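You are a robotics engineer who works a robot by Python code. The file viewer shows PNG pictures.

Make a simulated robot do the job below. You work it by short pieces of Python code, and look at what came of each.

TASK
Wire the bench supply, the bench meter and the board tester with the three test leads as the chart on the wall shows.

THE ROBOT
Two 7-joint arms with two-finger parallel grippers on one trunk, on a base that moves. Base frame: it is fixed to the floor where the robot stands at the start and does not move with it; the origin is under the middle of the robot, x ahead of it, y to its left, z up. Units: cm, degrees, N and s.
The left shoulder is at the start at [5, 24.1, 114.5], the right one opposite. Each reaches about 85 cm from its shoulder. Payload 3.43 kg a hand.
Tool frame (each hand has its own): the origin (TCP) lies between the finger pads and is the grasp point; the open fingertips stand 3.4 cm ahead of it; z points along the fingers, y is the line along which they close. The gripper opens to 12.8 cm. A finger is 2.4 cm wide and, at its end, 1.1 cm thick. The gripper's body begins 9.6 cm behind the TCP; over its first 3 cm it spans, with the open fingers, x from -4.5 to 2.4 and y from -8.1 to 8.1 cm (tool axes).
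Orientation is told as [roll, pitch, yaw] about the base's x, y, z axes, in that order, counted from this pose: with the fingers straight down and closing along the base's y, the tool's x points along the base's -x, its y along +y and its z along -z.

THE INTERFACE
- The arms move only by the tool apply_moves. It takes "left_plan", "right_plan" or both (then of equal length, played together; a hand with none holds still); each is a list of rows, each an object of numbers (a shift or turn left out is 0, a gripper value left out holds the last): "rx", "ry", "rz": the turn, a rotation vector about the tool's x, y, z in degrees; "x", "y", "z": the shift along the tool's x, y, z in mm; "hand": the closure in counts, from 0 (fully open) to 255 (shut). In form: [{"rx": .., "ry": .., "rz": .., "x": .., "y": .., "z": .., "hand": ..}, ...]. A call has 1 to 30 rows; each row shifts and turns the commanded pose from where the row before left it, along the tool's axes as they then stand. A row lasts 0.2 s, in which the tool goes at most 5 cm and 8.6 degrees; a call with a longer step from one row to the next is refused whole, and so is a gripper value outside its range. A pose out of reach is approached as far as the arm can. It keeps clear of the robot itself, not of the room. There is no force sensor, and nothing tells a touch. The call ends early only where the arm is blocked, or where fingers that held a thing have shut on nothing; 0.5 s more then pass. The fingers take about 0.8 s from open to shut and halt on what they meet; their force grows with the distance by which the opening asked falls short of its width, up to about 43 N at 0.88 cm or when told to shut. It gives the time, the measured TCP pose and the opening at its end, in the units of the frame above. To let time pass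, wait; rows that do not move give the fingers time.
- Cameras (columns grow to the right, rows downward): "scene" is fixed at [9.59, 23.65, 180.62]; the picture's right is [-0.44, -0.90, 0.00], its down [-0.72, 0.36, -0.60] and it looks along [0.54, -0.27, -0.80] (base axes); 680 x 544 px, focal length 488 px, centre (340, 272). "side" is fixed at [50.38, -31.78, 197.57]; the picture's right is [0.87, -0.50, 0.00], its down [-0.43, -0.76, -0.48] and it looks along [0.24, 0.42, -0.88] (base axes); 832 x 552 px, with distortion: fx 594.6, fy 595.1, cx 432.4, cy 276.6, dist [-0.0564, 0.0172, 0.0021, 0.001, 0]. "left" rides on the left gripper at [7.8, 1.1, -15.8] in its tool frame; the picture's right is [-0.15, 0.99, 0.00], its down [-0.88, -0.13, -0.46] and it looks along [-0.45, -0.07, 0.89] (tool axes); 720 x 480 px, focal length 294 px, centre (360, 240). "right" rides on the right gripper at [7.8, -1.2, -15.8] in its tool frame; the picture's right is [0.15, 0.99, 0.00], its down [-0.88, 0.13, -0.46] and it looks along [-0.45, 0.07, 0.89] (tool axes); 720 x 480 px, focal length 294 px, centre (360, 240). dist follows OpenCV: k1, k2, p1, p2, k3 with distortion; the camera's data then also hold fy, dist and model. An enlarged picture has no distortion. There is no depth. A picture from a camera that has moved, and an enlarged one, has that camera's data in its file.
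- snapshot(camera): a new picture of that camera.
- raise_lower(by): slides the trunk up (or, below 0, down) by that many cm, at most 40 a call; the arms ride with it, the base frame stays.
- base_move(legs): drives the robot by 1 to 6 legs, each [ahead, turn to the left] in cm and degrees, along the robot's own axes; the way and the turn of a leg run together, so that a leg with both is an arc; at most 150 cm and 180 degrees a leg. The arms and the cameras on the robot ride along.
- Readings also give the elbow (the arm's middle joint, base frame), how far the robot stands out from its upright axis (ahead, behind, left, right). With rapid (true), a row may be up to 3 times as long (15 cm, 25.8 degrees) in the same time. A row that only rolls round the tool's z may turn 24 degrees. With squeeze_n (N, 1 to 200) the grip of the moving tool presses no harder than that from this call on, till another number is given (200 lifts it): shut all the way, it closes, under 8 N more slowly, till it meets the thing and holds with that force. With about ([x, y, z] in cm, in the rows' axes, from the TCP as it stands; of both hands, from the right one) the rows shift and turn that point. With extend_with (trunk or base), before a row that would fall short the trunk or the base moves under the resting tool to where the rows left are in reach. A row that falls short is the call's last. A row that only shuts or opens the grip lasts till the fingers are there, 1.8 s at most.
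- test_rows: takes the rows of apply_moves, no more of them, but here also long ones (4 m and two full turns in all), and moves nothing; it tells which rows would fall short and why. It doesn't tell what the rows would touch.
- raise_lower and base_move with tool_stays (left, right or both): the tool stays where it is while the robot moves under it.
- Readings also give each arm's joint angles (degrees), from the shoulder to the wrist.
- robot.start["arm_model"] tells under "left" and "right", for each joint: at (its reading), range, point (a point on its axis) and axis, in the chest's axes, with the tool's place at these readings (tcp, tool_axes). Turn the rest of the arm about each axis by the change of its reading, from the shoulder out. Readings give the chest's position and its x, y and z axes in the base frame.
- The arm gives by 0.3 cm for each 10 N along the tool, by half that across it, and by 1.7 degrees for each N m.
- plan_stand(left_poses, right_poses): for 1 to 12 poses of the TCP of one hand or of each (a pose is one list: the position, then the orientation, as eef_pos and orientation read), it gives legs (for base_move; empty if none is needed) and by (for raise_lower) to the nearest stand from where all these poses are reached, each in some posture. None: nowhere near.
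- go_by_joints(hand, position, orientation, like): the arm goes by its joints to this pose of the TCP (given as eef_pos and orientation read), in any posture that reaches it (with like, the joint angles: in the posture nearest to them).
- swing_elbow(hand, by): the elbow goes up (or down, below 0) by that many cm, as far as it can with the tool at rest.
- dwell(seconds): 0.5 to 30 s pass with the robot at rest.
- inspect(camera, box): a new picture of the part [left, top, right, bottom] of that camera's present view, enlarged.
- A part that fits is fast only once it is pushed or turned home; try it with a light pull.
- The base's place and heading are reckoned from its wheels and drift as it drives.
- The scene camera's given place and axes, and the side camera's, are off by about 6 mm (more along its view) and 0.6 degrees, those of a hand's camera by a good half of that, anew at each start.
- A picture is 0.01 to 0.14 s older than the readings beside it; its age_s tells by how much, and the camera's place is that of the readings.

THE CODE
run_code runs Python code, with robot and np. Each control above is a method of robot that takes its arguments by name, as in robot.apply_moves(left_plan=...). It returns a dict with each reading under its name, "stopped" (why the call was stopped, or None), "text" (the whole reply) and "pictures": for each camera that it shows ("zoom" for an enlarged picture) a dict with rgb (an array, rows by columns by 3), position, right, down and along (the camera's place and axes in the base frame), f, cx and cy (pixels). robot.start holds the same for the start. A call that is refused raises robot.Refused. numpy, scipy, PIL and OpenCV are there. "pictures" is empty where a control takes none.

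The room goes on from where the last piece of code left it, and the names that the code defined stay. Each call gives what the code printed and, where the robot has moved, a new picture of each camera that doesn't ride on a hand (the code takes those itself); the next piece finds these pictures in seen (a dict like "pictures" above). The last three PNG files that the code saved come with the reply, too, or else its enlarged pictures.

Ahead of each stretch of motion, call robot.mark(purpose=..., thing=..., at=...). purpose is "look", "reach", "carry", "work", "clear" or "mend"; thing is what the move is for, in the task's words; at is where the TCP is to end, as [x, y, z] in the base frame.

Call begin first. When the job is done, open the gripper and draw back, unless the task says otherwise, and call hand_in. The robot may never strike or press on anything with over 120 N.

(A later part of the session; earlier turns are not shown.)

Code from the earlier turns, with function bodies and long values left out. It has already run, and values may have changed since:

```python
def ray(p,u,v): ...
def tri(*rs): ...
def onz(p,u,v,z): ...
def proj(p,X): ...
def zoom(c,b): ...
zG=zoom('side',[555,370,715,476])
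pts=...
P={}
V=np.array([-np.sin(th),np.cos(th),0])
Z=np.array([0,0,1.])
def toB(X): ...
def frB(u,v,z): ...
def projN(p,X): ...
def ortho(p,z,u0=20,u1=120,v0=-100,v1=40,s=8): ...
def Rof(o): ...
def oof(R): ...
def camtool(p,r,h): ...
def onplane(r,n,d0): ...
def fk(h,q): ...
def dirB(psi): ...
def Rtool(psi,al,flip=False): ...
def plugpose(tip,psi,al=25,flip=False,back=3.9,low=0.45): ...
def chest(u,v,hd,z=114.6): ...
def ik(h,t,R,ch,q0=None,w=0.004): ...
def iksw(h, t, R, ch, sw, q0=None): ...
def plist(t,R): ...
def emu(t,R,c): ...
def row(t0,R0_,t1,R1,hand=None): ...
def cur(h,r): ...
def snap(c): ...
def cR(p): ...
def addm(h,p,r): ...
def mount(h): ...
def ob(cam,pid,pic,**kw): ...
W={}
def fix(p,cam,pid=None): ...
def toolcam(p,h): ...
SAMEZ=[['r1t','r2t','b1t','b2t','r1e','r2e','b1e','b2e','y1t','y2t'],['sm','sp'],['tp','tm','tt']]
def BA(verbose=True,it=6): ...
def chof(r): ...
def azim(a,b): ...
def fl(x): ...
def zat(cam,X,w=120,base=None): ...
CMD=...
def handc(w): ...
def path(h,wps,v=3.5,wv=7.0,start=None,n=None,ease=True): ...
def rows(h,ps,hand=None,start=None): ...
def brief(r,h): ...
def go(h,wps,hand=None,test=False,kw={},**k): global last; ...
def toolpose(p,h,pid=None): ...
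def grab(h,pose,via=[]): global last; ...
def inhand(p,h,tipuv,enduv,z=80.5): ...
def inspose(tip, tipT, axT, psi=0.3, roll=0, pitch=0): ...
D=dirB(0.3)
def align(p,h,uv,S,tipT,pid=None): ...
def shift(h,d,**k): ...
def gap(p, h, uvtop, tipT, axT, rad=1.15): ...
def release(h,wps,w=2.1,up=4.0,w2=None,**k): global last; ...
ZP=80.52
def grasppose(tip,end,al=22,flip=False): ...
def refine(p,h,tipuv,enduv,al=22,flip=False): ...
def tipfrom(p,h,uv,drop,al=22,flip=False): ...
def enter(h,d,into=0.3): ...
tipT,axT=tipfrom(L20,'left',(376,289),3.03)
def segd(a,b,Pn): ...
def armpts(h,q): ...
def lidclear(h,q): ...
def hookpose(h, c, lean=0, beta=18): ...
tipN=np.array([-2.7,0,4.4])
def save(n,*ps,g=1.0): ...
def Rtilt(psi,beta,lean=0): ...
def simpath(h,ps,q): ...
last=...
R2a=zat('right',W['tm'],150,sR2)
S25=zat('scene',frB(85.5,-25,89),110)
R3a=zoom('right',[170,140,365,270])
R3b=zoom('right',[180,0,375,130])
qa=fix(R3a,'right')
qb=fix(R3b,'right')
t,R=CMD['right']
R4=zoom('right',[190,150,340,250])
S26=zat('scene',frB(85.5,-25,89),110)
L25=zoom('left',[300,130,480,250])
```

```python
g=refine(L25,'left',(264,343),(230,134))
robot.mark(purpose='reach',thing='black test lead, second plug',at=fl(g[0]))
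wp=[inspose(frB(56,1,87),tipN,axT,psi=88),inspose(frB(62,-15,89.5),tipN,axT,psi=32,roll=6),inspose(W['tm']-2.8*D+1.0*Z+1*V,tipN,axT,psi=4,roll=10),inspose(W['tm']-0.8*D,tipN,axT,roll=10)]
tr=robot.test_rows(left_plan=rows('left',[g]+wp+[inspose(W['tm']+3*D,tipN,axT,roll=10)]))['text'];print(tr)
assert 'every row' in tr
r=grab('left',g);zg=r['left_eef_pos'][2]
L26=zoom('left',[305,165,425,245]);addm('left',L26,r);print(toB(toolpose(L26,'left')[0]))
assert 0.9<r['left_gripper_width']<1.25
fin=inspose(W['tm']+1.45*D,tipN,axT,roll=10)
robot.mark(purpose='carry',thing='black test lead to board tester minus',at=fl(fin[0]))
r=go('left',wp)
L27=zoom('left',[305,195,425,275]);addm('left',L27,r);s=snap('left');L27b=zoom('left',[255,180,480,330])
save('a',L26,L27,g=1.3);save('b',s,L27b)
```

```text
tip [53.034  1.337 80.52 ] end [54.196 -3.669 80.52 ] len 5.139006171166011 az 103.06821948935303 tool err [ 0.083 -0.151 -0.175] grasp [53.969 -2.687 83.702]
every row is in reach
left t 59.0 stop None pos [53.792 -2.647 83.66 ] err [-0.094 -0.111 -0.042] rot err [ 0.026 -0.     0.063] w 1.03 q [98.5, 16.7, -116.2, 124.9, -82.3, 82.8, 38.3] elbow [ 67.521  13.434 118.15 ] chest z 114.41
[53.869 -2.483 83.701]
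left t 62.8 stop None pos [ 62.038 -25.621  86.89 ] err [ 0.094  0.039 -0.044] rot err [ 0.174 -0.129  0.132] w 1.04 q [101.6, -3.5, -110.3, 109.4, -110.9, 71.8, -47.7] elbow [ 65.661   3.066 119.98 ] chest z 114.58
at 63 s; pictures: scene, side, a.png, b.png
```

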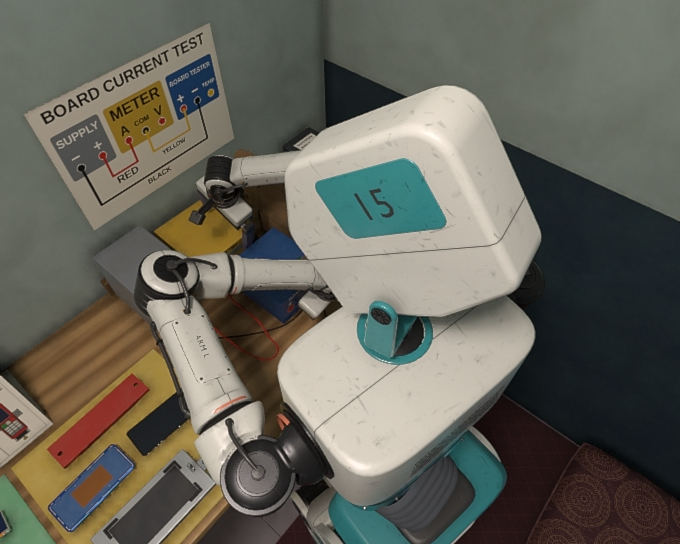

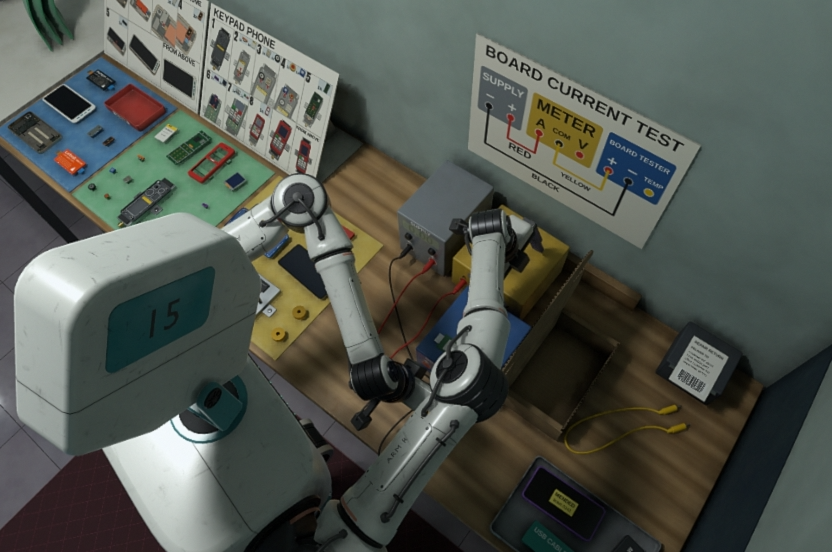

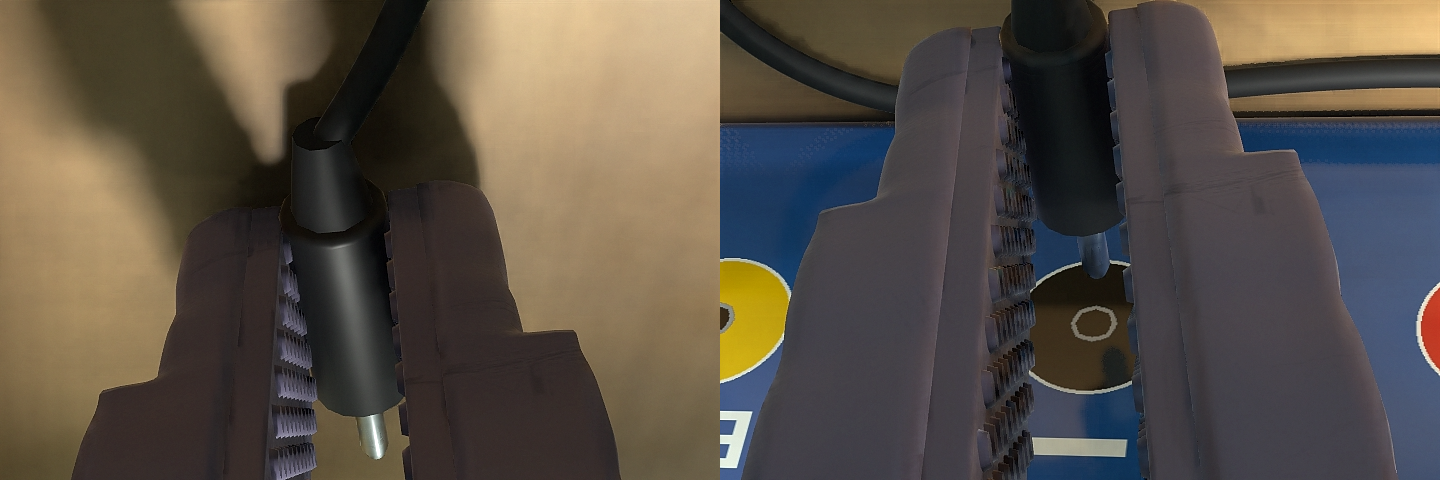

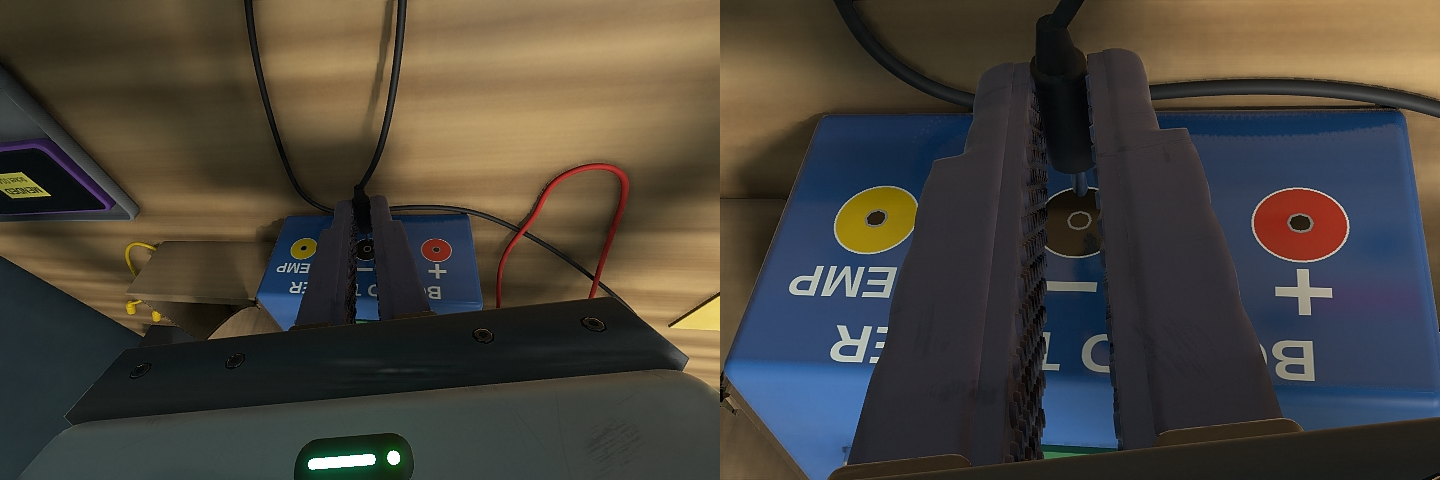

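```python
ob('left',27,L27b,tt=(156,218),tp=(580.5,223));ob('left',27,L27,tm=(374,323.5))
BA(['tp','tm','tt','A'],it=3)
tipT,axT=tipfrom(L27,'left',(375,276),3.12);print(tipT,axT)
dl=align(L27,'left',(374,323.5),W['tm'],tipT,27)
assert abs(dl[2])<0.35
robot.mark(purpose='work',thing='black test lead into board tester minus',at=fl(fin[0]))
r=enter('left',dl+0.05*D)
L28=zoom('left',[305,195,425,275]);R5=zoom('right',[190,150,340,250]);save('a',L28,R5,g=1.4)
```

```text
chi2 43.373354867301714 146
scene [-0.243  0.098  0.45   0.02   0.334  0.55 ]
side [-0.079  0.291 -0.24   0.192 -0.316  0.042]
left [-0.208 -0.023  0.43  -0.156  0.161 -0.29 ]
right [ 0.24   0.003 -0.161 -0.456 -0.141 -0.142]
A [ 86.94  -15.627  83.87 ] [0.07  0.054 0.083]
tm [ 66.883 -26.19   83.881] [0.059 0.047 0.083]
tp [ 66.838 -20.99   83.888] [0.054 0.053 0.083]
tt [ 66.944 -31.395  83.864] [0.07  0.048 0.089]
[]
tool res 0.05632386885994849
[-2.63  -0.01   4.427] [-0.927  0.     0.375]
tip [ 66.136 -26.114  83.701] socket [ 66.883 -26.191  83.879] delta [ 0.747 -0.078  0.178] tool-cmd [ 0.086  0.1   -0.176]
left t 63.9 stop None pos [ 62.969 -25.671  86.94 ] err [-0.071  0.064 -0.172] rot err [ 0.174 -0.129  0.132] w 1.04 q [101.7, -2.7, -110.3, 108.0, -110.2, 71.2, -49.8] elbow [ 65.786   3.263 120.21 ] chest z 114.58
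at 64 s; pictures: scene, side, a.png
```

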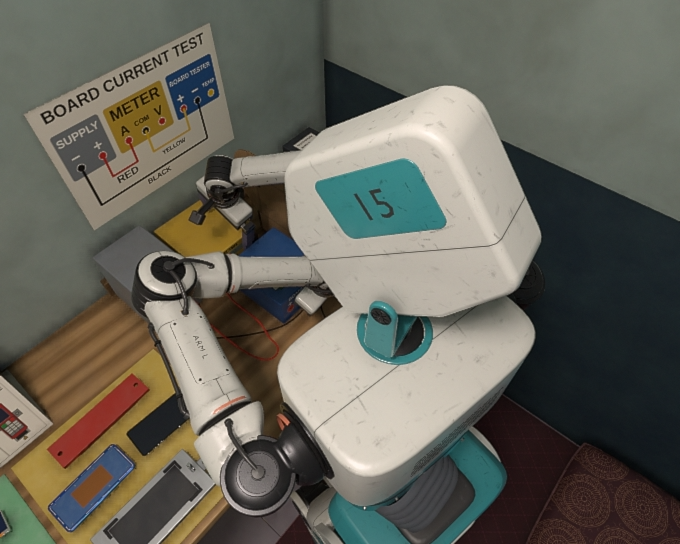

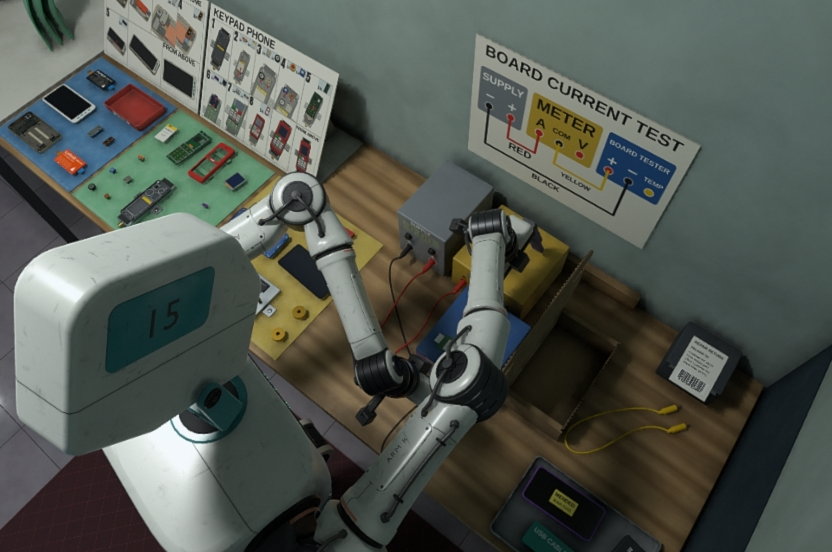

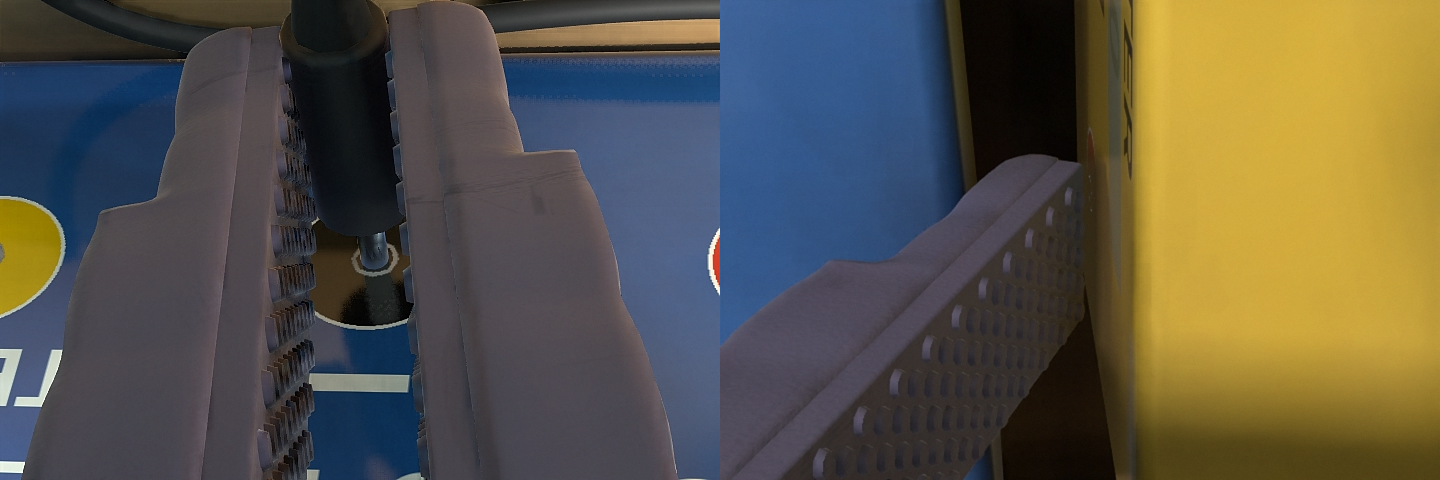

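```python
r=shift('left',2.05*D,v=0.4,ease=False);brief(r,'right')
L29=zoom('left',[335,205,395,245]);R6=zoom('right',[190,150,340,250]);save('a',L29,R6,g=1.6)
```

```text
left t 65.5 stop None pos [ 64.248 -25.616  87.11 ] err [-0.843  0.108 -0.002] rot err [-0.082  1.021  0.295] w 1.04 q [101.5, -1.4, -110.3, 105.9, -108.7, 69.9, -53.5] elbow [ 65.922   3.878 120.   ] chest z 114.61
right t 65.5 stop None pos [ 91.231 -25.331  92.83 ] err [-0.163 -0.036  0.001] rot err [-0.326  0.032 -0.043] w 12.75 q [104.6, -5.4, -125.2, 47.3, -72.9, 63.3, -50.1] elbow [ 57.985 -36.346 121.08 ] chest z 114.61
at 66 s; pictures: scene, side, a.png
```

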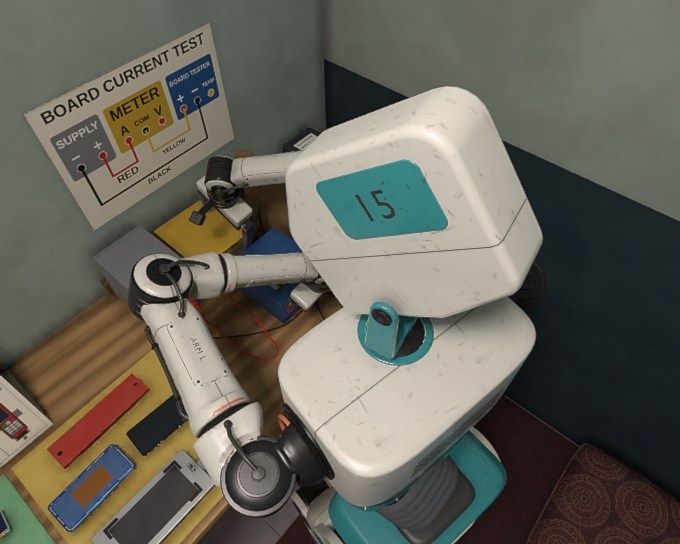

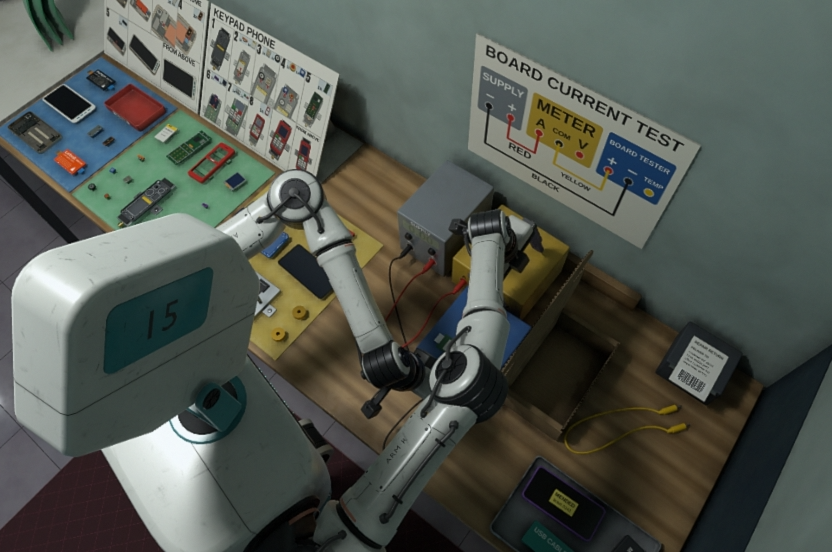

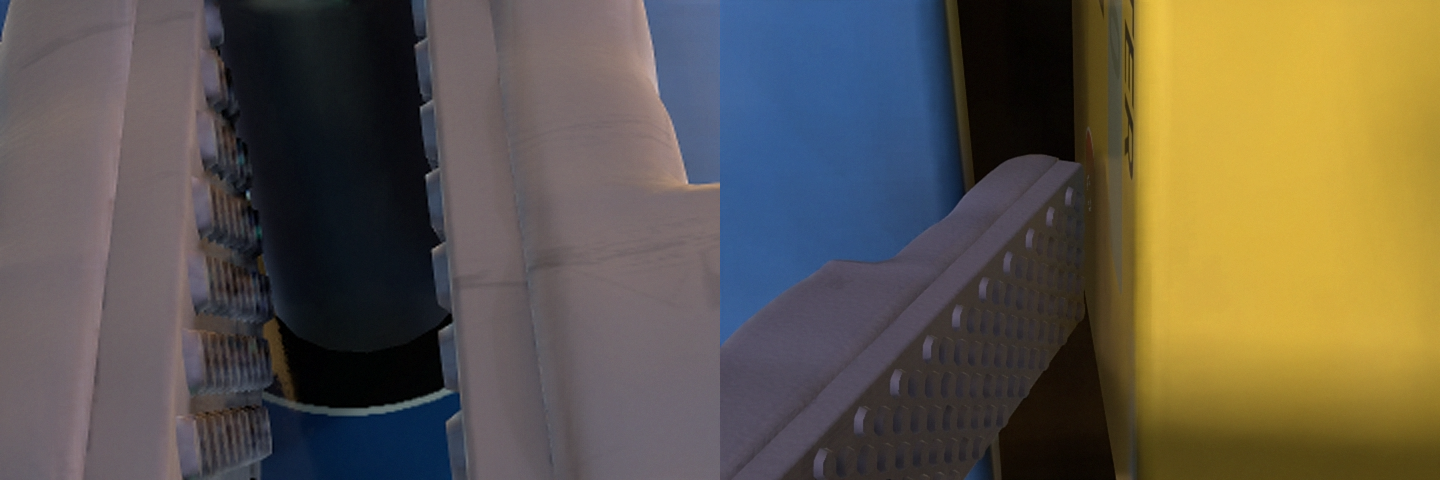

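```python
r=shift('left',-1.1*D,v=0.5,ease=False);brief(r,'right')
L30=zoom('left',[335,205,395,245]);save('a',L29,L30,g=1.8)
CH=chof(r)
for sw in(100,120):
    print(iksw('right',*plugpose(W['tp']-6*D,0,26),CH,sw))
```

```text
left t 66.3 stop None pos [ 64.192 -25.723  87.   ] err [ 0.202  0.007 -0.112] rot err [ 0.    -0.262 -0.032] w 1.04 q [101.6, -2.0, -110.5, 106.7, -110.0, 70.7, -51.5] elbow [ 65.976   3.877 120.15 ] chest z 114.64
right t 66.3 stop None pos [ 91.268 -25.346  92.78 ] err [-0.126 -0.051 -0.049] rot err [ 0.074  0.032 -0.043] w 12.77 q [104.6, -5.5, -125.1, 47.1, -72.7, 63.8, -50.3] elbow [ 57.985 -36.346 121.08 ] chest z 114.64
(array([  93.477,   19.161, -109.059,  140.825, -126.166,   86.584,  -65.017]), np.float64(3.151164332185059e-14), array([ 54.91 , -48.777, 115.799]), array([ 46.184, -21.021, 108.233]))
(array([ 110.875,   11.217, -121.158,  140.825, -122.312,   70.766,  -54.094]), np.float64(3.677303233764065e-11), array([ 54.921, -44.661, 124.621]), array([ 46.184, -21.021, 108.233]))
at 66 s; pictures: scene, side, a.png
```

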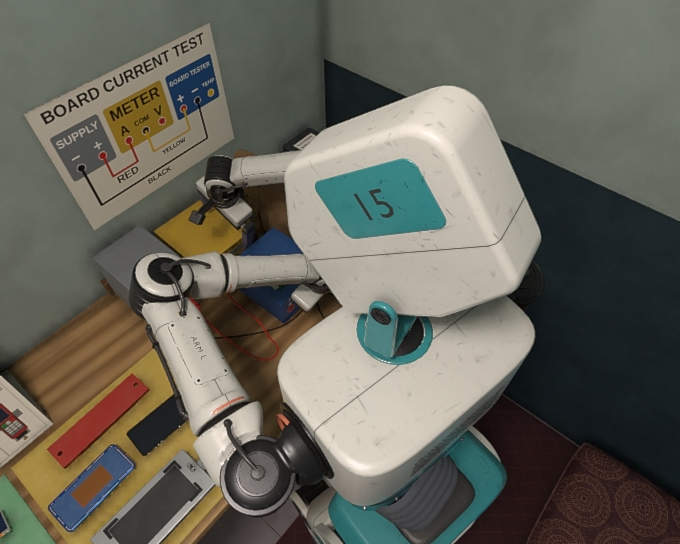

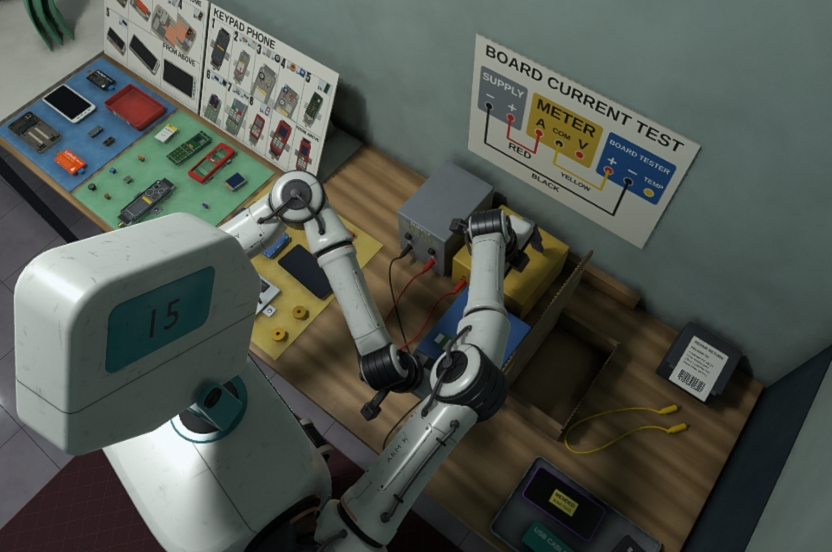

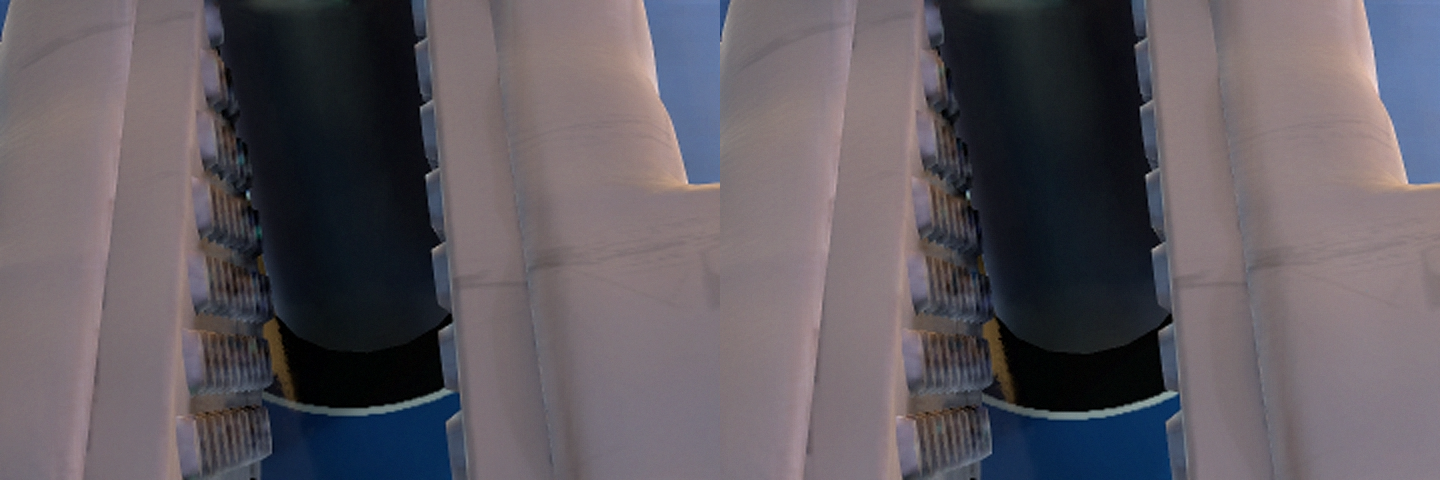

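```python
THING=['black test lead'];NEXT=dict(purpose='clear',thing='black test lead',at=fl(frB(61,-3,97)))
r=release('left',[(frB(61,-17,95),Rtilt(5,17,8)),(frB(61,-3,97),Rtilt(15,12,5))],w=3.0,up=3.5)
S30=zoom('scene',[215,220,345,324]);E30=zoom('side',[290,270,560,510])
tr=robot.test_rows(right_plan=rows('right',[(CMD['right'][0]-5.5*D,CMD['right'][1]),(frB(80,-24,104),Rtilt(-80,20,8)),(frB(62,-24,100),Rtilt(-30,20,4)),plugpose(W['tp']-6*D,0,26),plugpose(W['tp']-2*D,0,26)]))['text'];print(tr)
save('a',S30,E30,g=1.3)
```

```text
opened 2.96 None
left t 69.3 stop None pos [61.049 -3.001 96.94 ] err [ 0.049 -0.001 -0.06 ] rot err [ 0.37  -0.007  0.388] w 2.96 q [116.0, 44.8, -101.7, 140.6, -86.1, 78.6, -59.7] elbow [ 61.069  28.51  124.46 ] chest z 114.36
every row is in reach
at 69 s; pictures: scene, side, a.png
```

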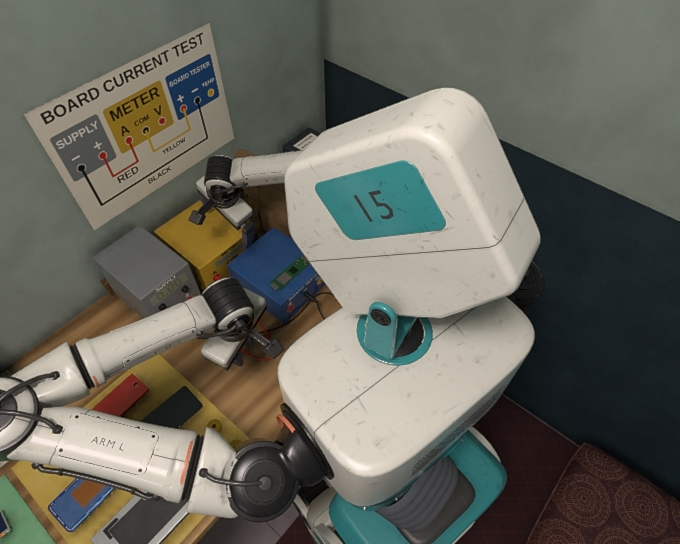

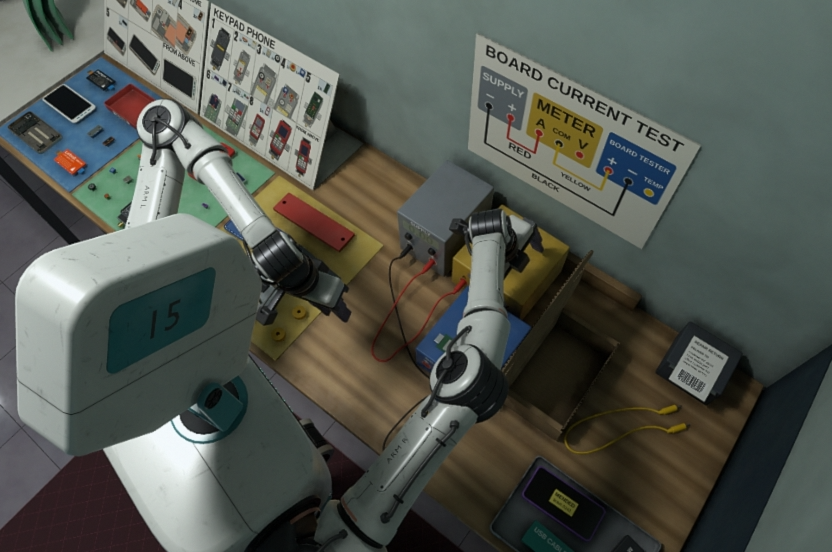

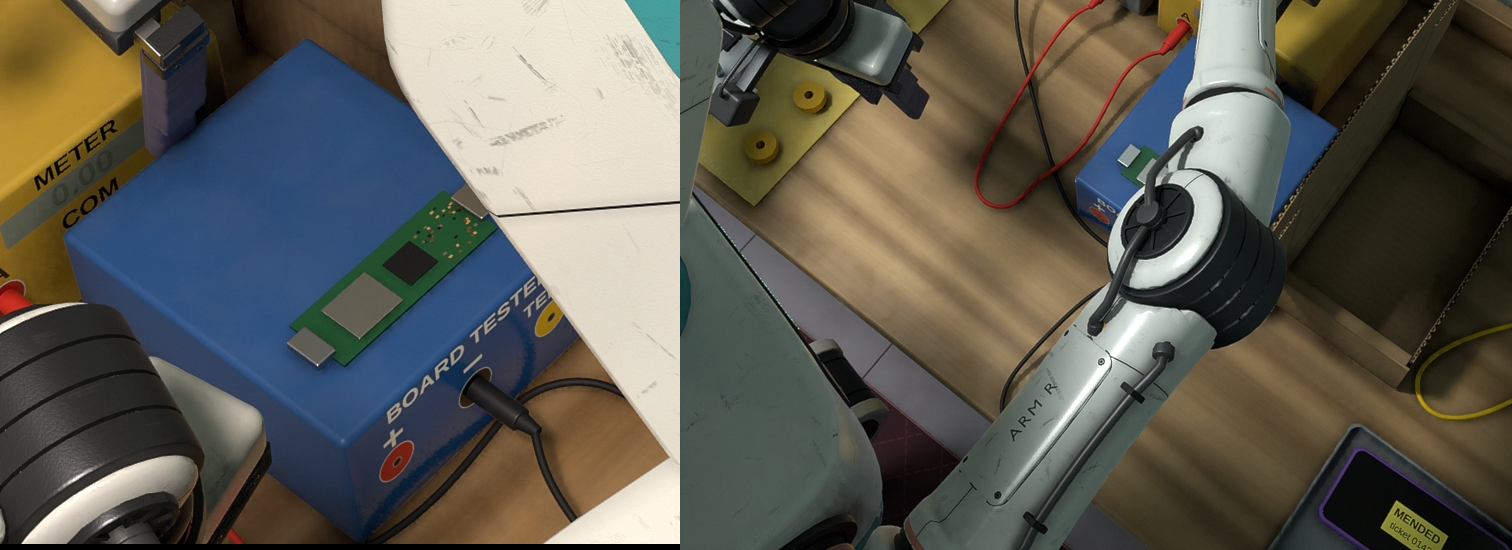

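```python
robot.mark(purpose='work',thing='board tester, slid forward to free meter COM',at=fl(CMD['right'][0]-4.6*D))
r=shift('right',-1.5*D-0.1*Z,v=0.4,ease=False)
S31=zoom('scene',[215,220,345,324]);R7=zoom('right',[190,150,340,250]);save('a',S31,R7,g=1.3)
```

```text
right t 70.5 stop None pos [ 90.483 -25.281  92.96 ] err [0.589 0.022 0.231] rot err [-1.513  0.277  0.157] w 12.61 q [107.1, -3.1, -125.8, 54.2, -74.5, 61.1, -45.6] elbow [ 56.914 -37.494 122.5  ] chest z 114.43
at 71 s; pictures: scene, side, a.png
```

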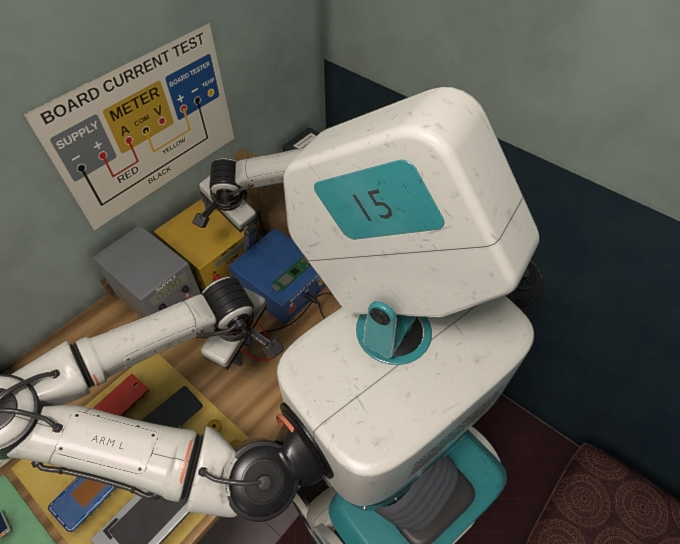

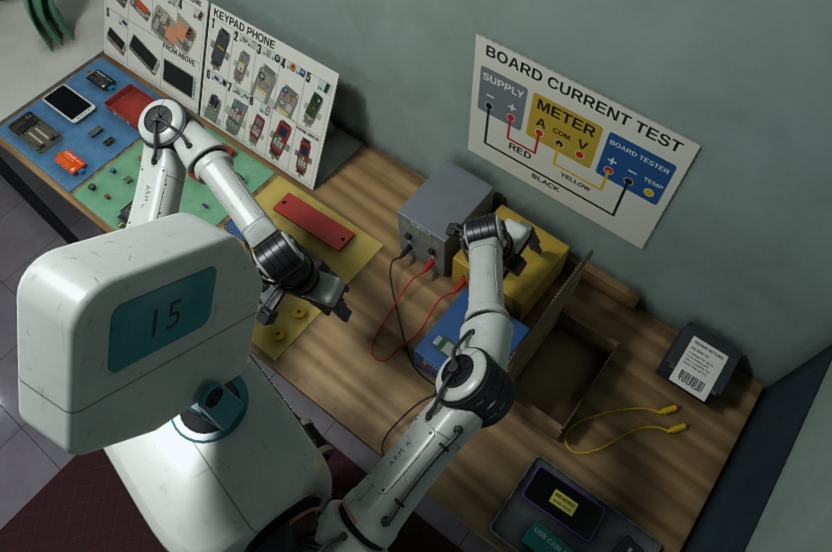

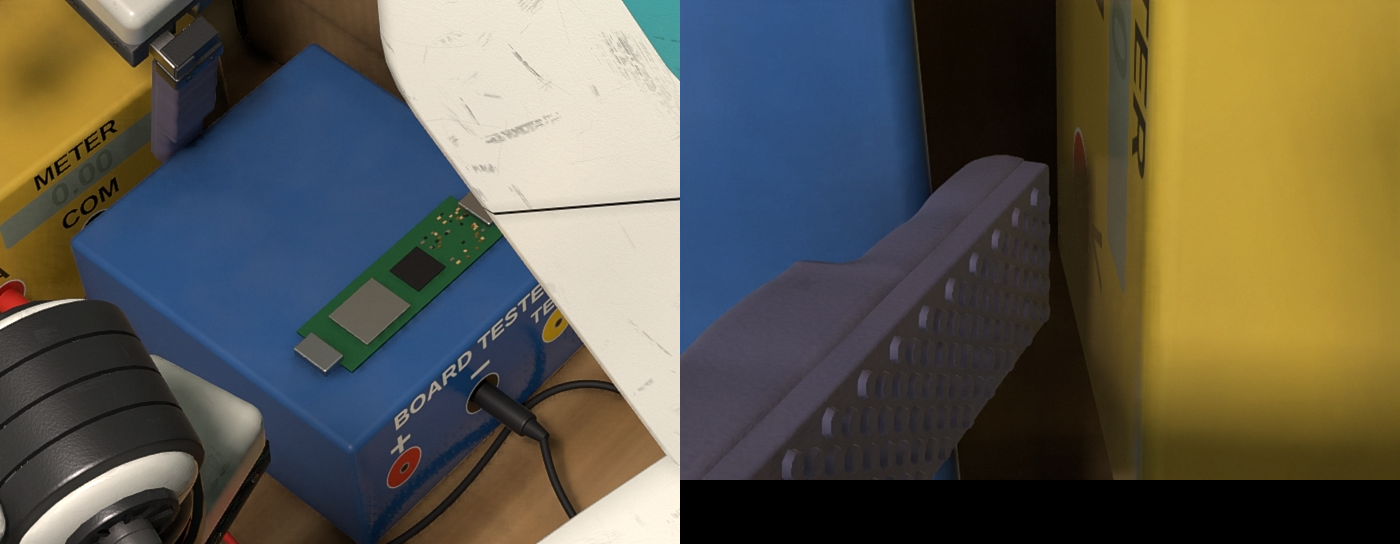

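```python
def tpos(p,uv,z): return toB(onz(fix(p,'scene'),*uv,z))
print(tpos(S30,(396,462),83.88),tpos(S31,(404,467),83.88),toB(W['tp']))
d0=tpos(S30,(396,462),83.88)[0]-tpos(S31,(404,467),83.88)[0];print(d0)
r=shift('right',-(4.55-d0)*D-0.1*Z,v=0.5,ease=False)
S32=zoom('scene',[215,220,345,324]);R8=snap('right');save('a',S32,R8,g=1.3)
```

```text
[ 66.852 -20.952  83.88 ] [ 66.397 -20.993  83.88 ] [ 66.838 -20.99   83.888]
0.454704402904909
right t 72.8 stop None pos [ 86.377 -25.16   92.84 ] err [0.578 0.164 0.211] rot err [-1.1    0.149  0.213] w 12.62 q [112.5, 1.5, -126.9, 69.9, -77.1, 58.9, -36.1] elbow [ 56.21  -39.822 125.16 ] chest z 114.43
at 73 s; pictures: scene, side, a.png
```

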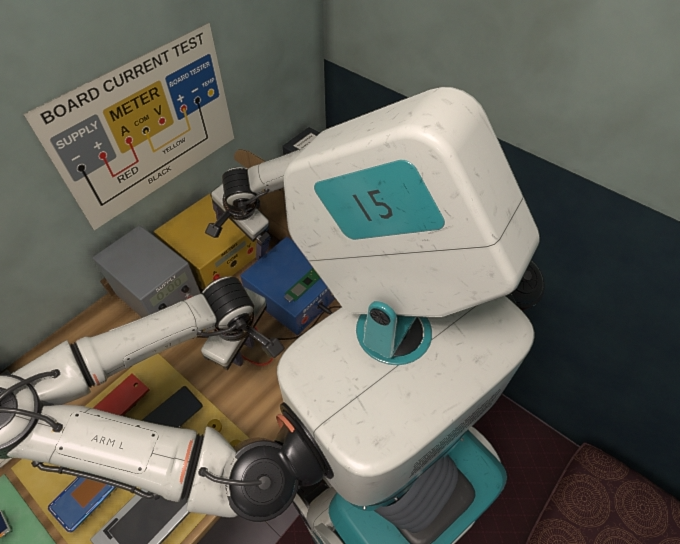

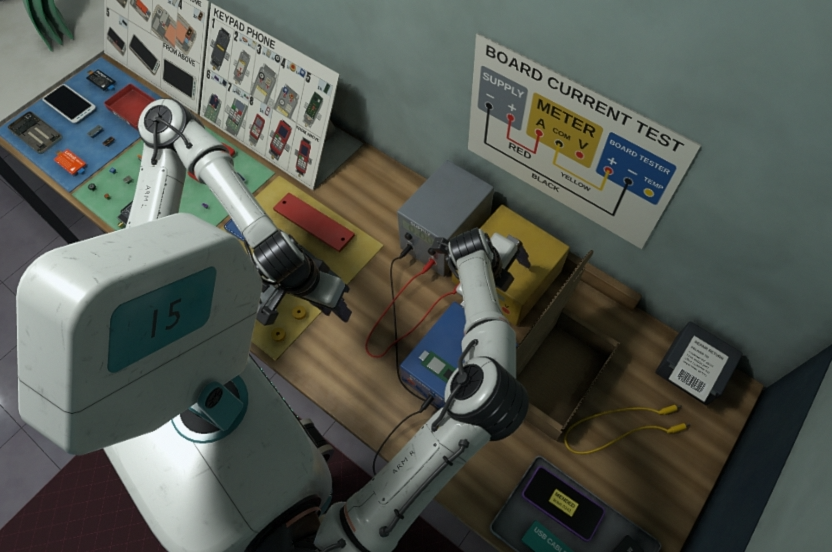

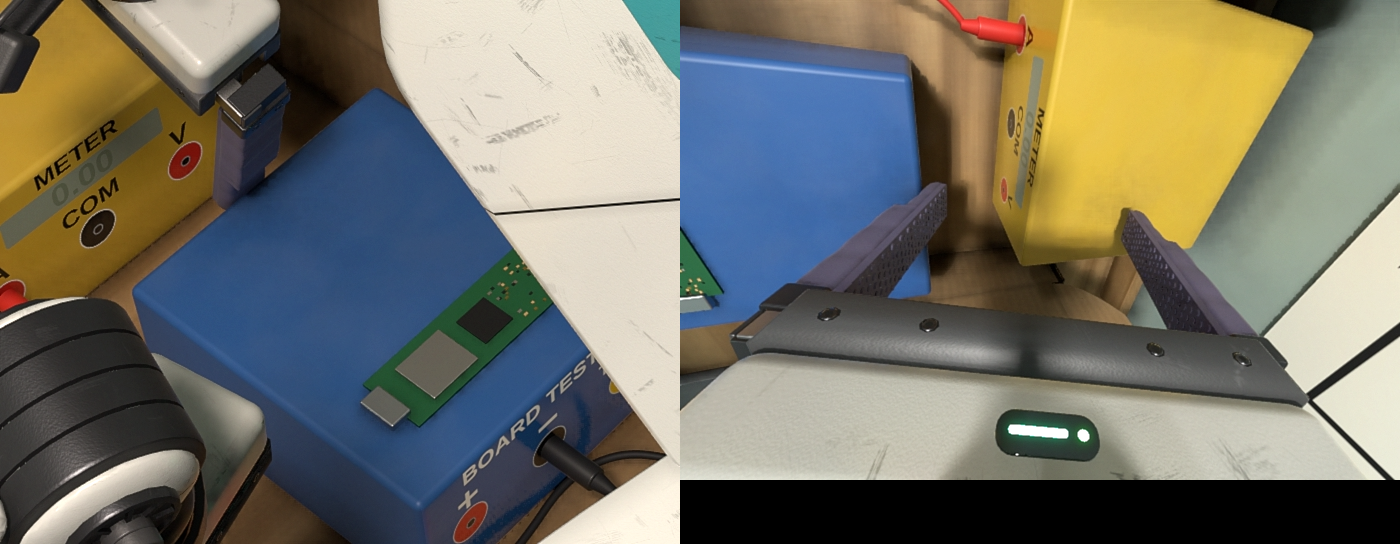

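```python
for a,b,z in[((396,462),(470,522),83.88),((66,235),(134,291),88.2),((307,40),(377,88),88.2),((343,442),(419,505),88.2)]:
    print(tpos(S30,a,z),tpos(S32,b,z),tpos(S32,b,z)-tpos(S30,a,z))
R8b=zoom('right',[270,95,450,215]);S33=zat('scene',W['C'],70)
save('a',R8b,S33,g=1.3)
CH=chof(last)
y2e=onz(fix(zG,'side'),583,316,ZP);print(azim(W['y2t'],y2e),toB(W['y2t']),toB(y2e))
ALY=25
tg,Rg=grasppose(W['y2t'],y2e,ALY);print(toB(tg))
t,R=CMD['right']
wpY=[(t+1.2*D+0.8*Z,R),(t+0.5*D+6*Z,R),(frB(80,-26.5,114),Rtilt(-75,20,4)),(frB(77,-37,119),Rtilt(-60,20,4)),(frB(78,-50,115),Rtool(-42,22)),(tg+14*Z-3*dirB(-37),Rg),(tg+4*Z,Rg)]
simpath('right',path('right',wpY+[(tg,Rg)],v=4.2),last['right_joint angles'])
print(robot.test_rows(right_plan=rows('right',wpY+[(tg,Rg)]))['text'])
```

```text
[ 66.852 -20.952  83.88 ] [ 62.213 -20.81   83.88 ] [-4.639  0.142  0.   ]
[ 84.595 -18.275  88.2  ] [ 79.892 -18.124  88.2  ] [-4.703  0.151  0.   ]
[ 84.685 -33.801  88.2  ] [ 79.975 -33.794  88.2  ] [-4.71   0.007  0.   ]
[ 67.106 -18.454  88.2  ] [ 62.444 -18.278  88.2  ] [-4.662  0.176  0.   ]
-37.11987263170811 [ 90.075 -69.781  80.527] [ 86.057 -66.74   80.52 ]
[ 86.631 -67.174  83.689]
[ 87.  -25.3  94.2] [ 112.    1. -126.   66.  -75.   62.  -40.] 0.0 [ 56.1 -39.4 125.1] [ 79.  -22.1 116.1] 12.5 [15.7  9.2  6.9  9.6 18. ]
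[ 86.4 -25.3  98.3] [ 116.    2. -123.   67.  -73.   65.  -41.] 0.0 [ 55.1 -39.8 127.2] [ 78.3 -22.1 120.3] 11.9 [18.  12.2  6.5  9.6 18.5]
[ 85.3 -25.4 102.3] [ 120.    4. -121.   69.  -71.   69.  -45.] 0.0 [ 53.9 -40.8 129.3] [ 77.2 -22.5 124.3] 11.4 [20.5 15.   7.1  9.4 19.4]
[ 83.7 -25.6 106.4] [ 125.    7. -118.   72.  -69.   72.  -50.] 0.0 [ 52.4 -41.9 131.3] [ 75.6 -23.1 128.5] 10.3 [23.1 18.2  8.8 10.4 20.8]
[ 81.9 -25.9 110.3] [ 129.   10. -116.   74.  -67.   75.  -54.] 0.0 [ 50.8 -43.1 133. ] [ 73.8 -23.8 132.3] 9.1 [25.2 21.2 11.1 12.2 22.4]
[ 80.3 -26.4 113.3] [ 132.   12. -114.   75.  -65.   78.  -58.] 0.0 [ 49.4 -44.1 134.2] [ 72.3 -24.6 135.5] 8.2 [26.7 23.7 13.1 14.1 23.9]
[ 79.1 -27.8 115.7] [ 134.   15. -112.   77.  -64.   81.  -64.] 0.0 [ 48.1 -45.4 134.9] [ 71.  -26.2 137.8] 7.1 [27.9 25.5 14.3 15.4 24.4]
[ 77.8 -31.5 117.7] [ 136.   21. -112.   79.  -64.   84.  -72.] 0.0 [ 46.3 -48.1 135.2] [ 69.7 -29.9 139.9] 5.9 [29.3 27.  14.9 16.5 23.9]
[ 77.  -35.9 118.9] [ 137.   26. -112.   79.  -65.   86.  -82.] 0.0 [ 44.6 -50.7 134.7] [ 69.  -34.3 141. ] 7.6 [30.2 28.  15.4 17.8 23.2]
[ 77.1 -39.6 118.8] [ 136.   29. -113.   78.  -67.   88.  -91.] 0.0 [ 44.1 -52.  134.2] [ 69.4 -37.2 140.9] 10.3 [30.4 28.  15.3 18.6 22. ]
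[ 77.3 -43.5 117.8] [ 136.   31. -115.   77.  -70.   89. -100.] 0.0 [ 43.9 -53.  133.5] [ 70.1 -39.8 140. ] 9.3 [30.5 27.3 15.  18.8 20.4]
[ 77.7 -47.2 116.3] [ 134.   33. -117.   77.  -73.   89. -108.] 0.0 [ 43.7 -53.9 132.6] [ 70.8 -42.3 138.4] 9.5 [30.4 26.2 14.7 17.5 18.8]
[ 78.1 -50.5 114.7] [ 133.   35. -119.   76.  -77.   88. -116.] 0.0 [ 43.6 -54.8 131.7] [ 71.5 -44.6 136.6] 10.9 [30.4 25.1 14.6 16.  17.7]
[ 78.8 -53.6 112.7] [ 131.   38. -120.   76.  -79.   85. -119.] 0.0 [ 43.3 -56.1 130.4] [ 71.9 -47.7 134.5] 13.1 [30.3 24.2 15.  15.4 17. ]
[ 79.7 -56.7 110.2] [ 128.   40. -121.   74.  -81.   81. -123.] 0.0 [ 43.4 -57.1 128.9] [ 72.7 -50.8 131.9] 15.3 [30.1 23.3 15.7 15.2 16.5]
[ 80.9 -59.6 107.2] [ 124.   41. -122.   71.  -82.   77. -127.] 0.0 [ 43.9 -57.8 127.3] [ 73.6 -53.7 128.8] 17.3 [29.5 22.4 16.8 15.3 16.5]
[ 82.1 -62.2 104. ] [ 120.   42. -123.   67.  -83.   72. -131.] 0.0 [ 44.6 -58.1 125.6] [ 74.6 -56.2 125.5] 18.8 [28.7 21.6 18.1 15.9 17. ]
[ 83.3 -64.2 100.6] [ 115.   42. -123.   63.  -84.   67. -134.] 0.0 [ 45.6 -58.2 123.8] [ 75.6 -58.2 122.1] 20.1 [27.7 21.  19.1 16.8 17.9]
[ 84.4 -65.5  97.2] [ 110.   41. -123.   59.  -84.   63. -137.] 0.0 [ 46.6 -58.  122. ] [ 76.4 -59.5 118.6] 21.3 [26.4 20.4 19.4 17.7 18.8]
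[ 85.5 -66.5  93.6] [ 105.   38. -122.   53.  -83.   59. -140.] 0.0 [ 48.1 -57.3 119.8] [ 77.6 -60.4 115. ] 22.7 [24.5 19.5 19.3 18.9 19.8]
[ 86.5 -67.1  89.6] [  99.   36. -122.   46.  -81.   56. -142.] 0.0 [ 49.5 -56.3 117.3] [ 78.5 -61.1 111. ] 24.5 [22.2 18.5 19.  20.4 21.2]
[ 86.6 -67.2  85.7] [  94.   34. -122.   43.  -81.   52. -143.] 0.0 [ 50.2 -55.8 115.1] [ 78.7 -61.2 107.1] 26.3 [20.6 17.4 18.8 22.  21.9]
[ 86.6 -67.2  83.7] [  91.   33. -121.   41.  -81.   50. -143.] 0.0 [ 50.5 -55.4 114. ] [ 78.7 -61.2 105.1] 27.3 [19.8 16.9 18.8 22.9 21.7]
every row is in reach
at 73 s; pictures: scene, side, a.png
```

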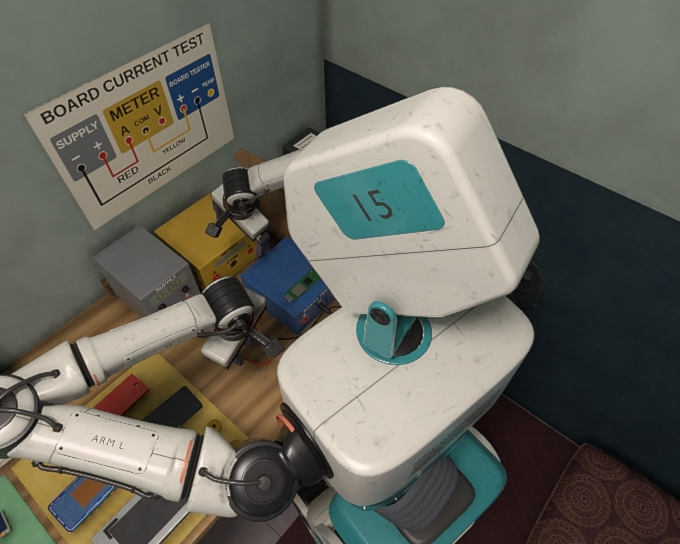

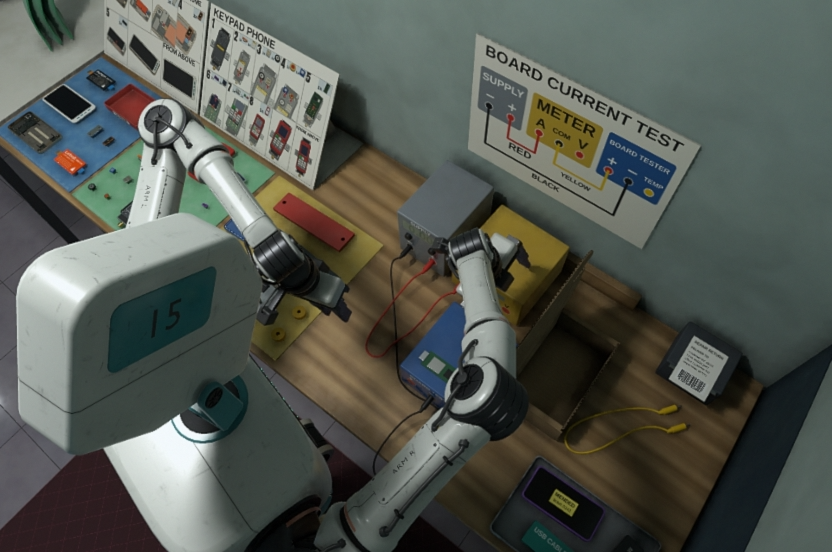

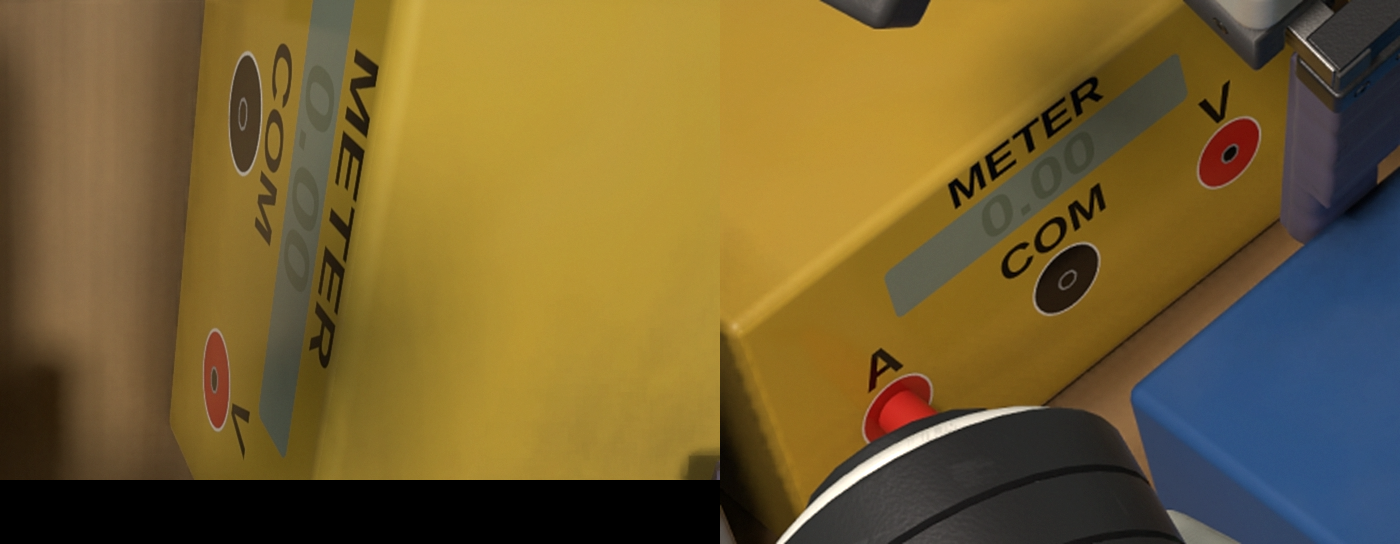

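```python
ob('right',8,R8b,C=(243,113),Vv=(214.5,380));ob('scene',None,S33,C=(347.5,279.5),Vv=(510,154))
ob('right',3,R3a,Vv=(380,108));ob('right',3,R3b,C=(342,386),A=(343,77))
SAMEZ.append(['A','C','Vv'])
robot.mark(purpose='reach',thing='yellow test lead, first plug',at=fl(tg))
r=go('right',wpY,hand={3:3.0},v=4.2)
s=snap('right');addm('right',s,r);R9=zoom('right',[300,120,480,240]);save('a',s,R9,g=1.2)
E34=zoom('side',[385,250,565,430]);E35=zat('side',W['C'],70);save('b',E34,g=1.3);save('c',E35,g=1.3)
```

```text
right t 77.7 stop None pos [ 86.716 -67.092  87.65 ] err [ 0.085  0.082 -0.039] rot err [-0.124 -0.     0.163] w 2.97 q [95.5, 34.8, -120.9, 43.9, -81.5, 53.7, -142.7] elbow [ 50.084 -55.891 115.89 ] chest z 114.46
at 78 s; pictures: scene, side, a.png, b.png, c.png
```

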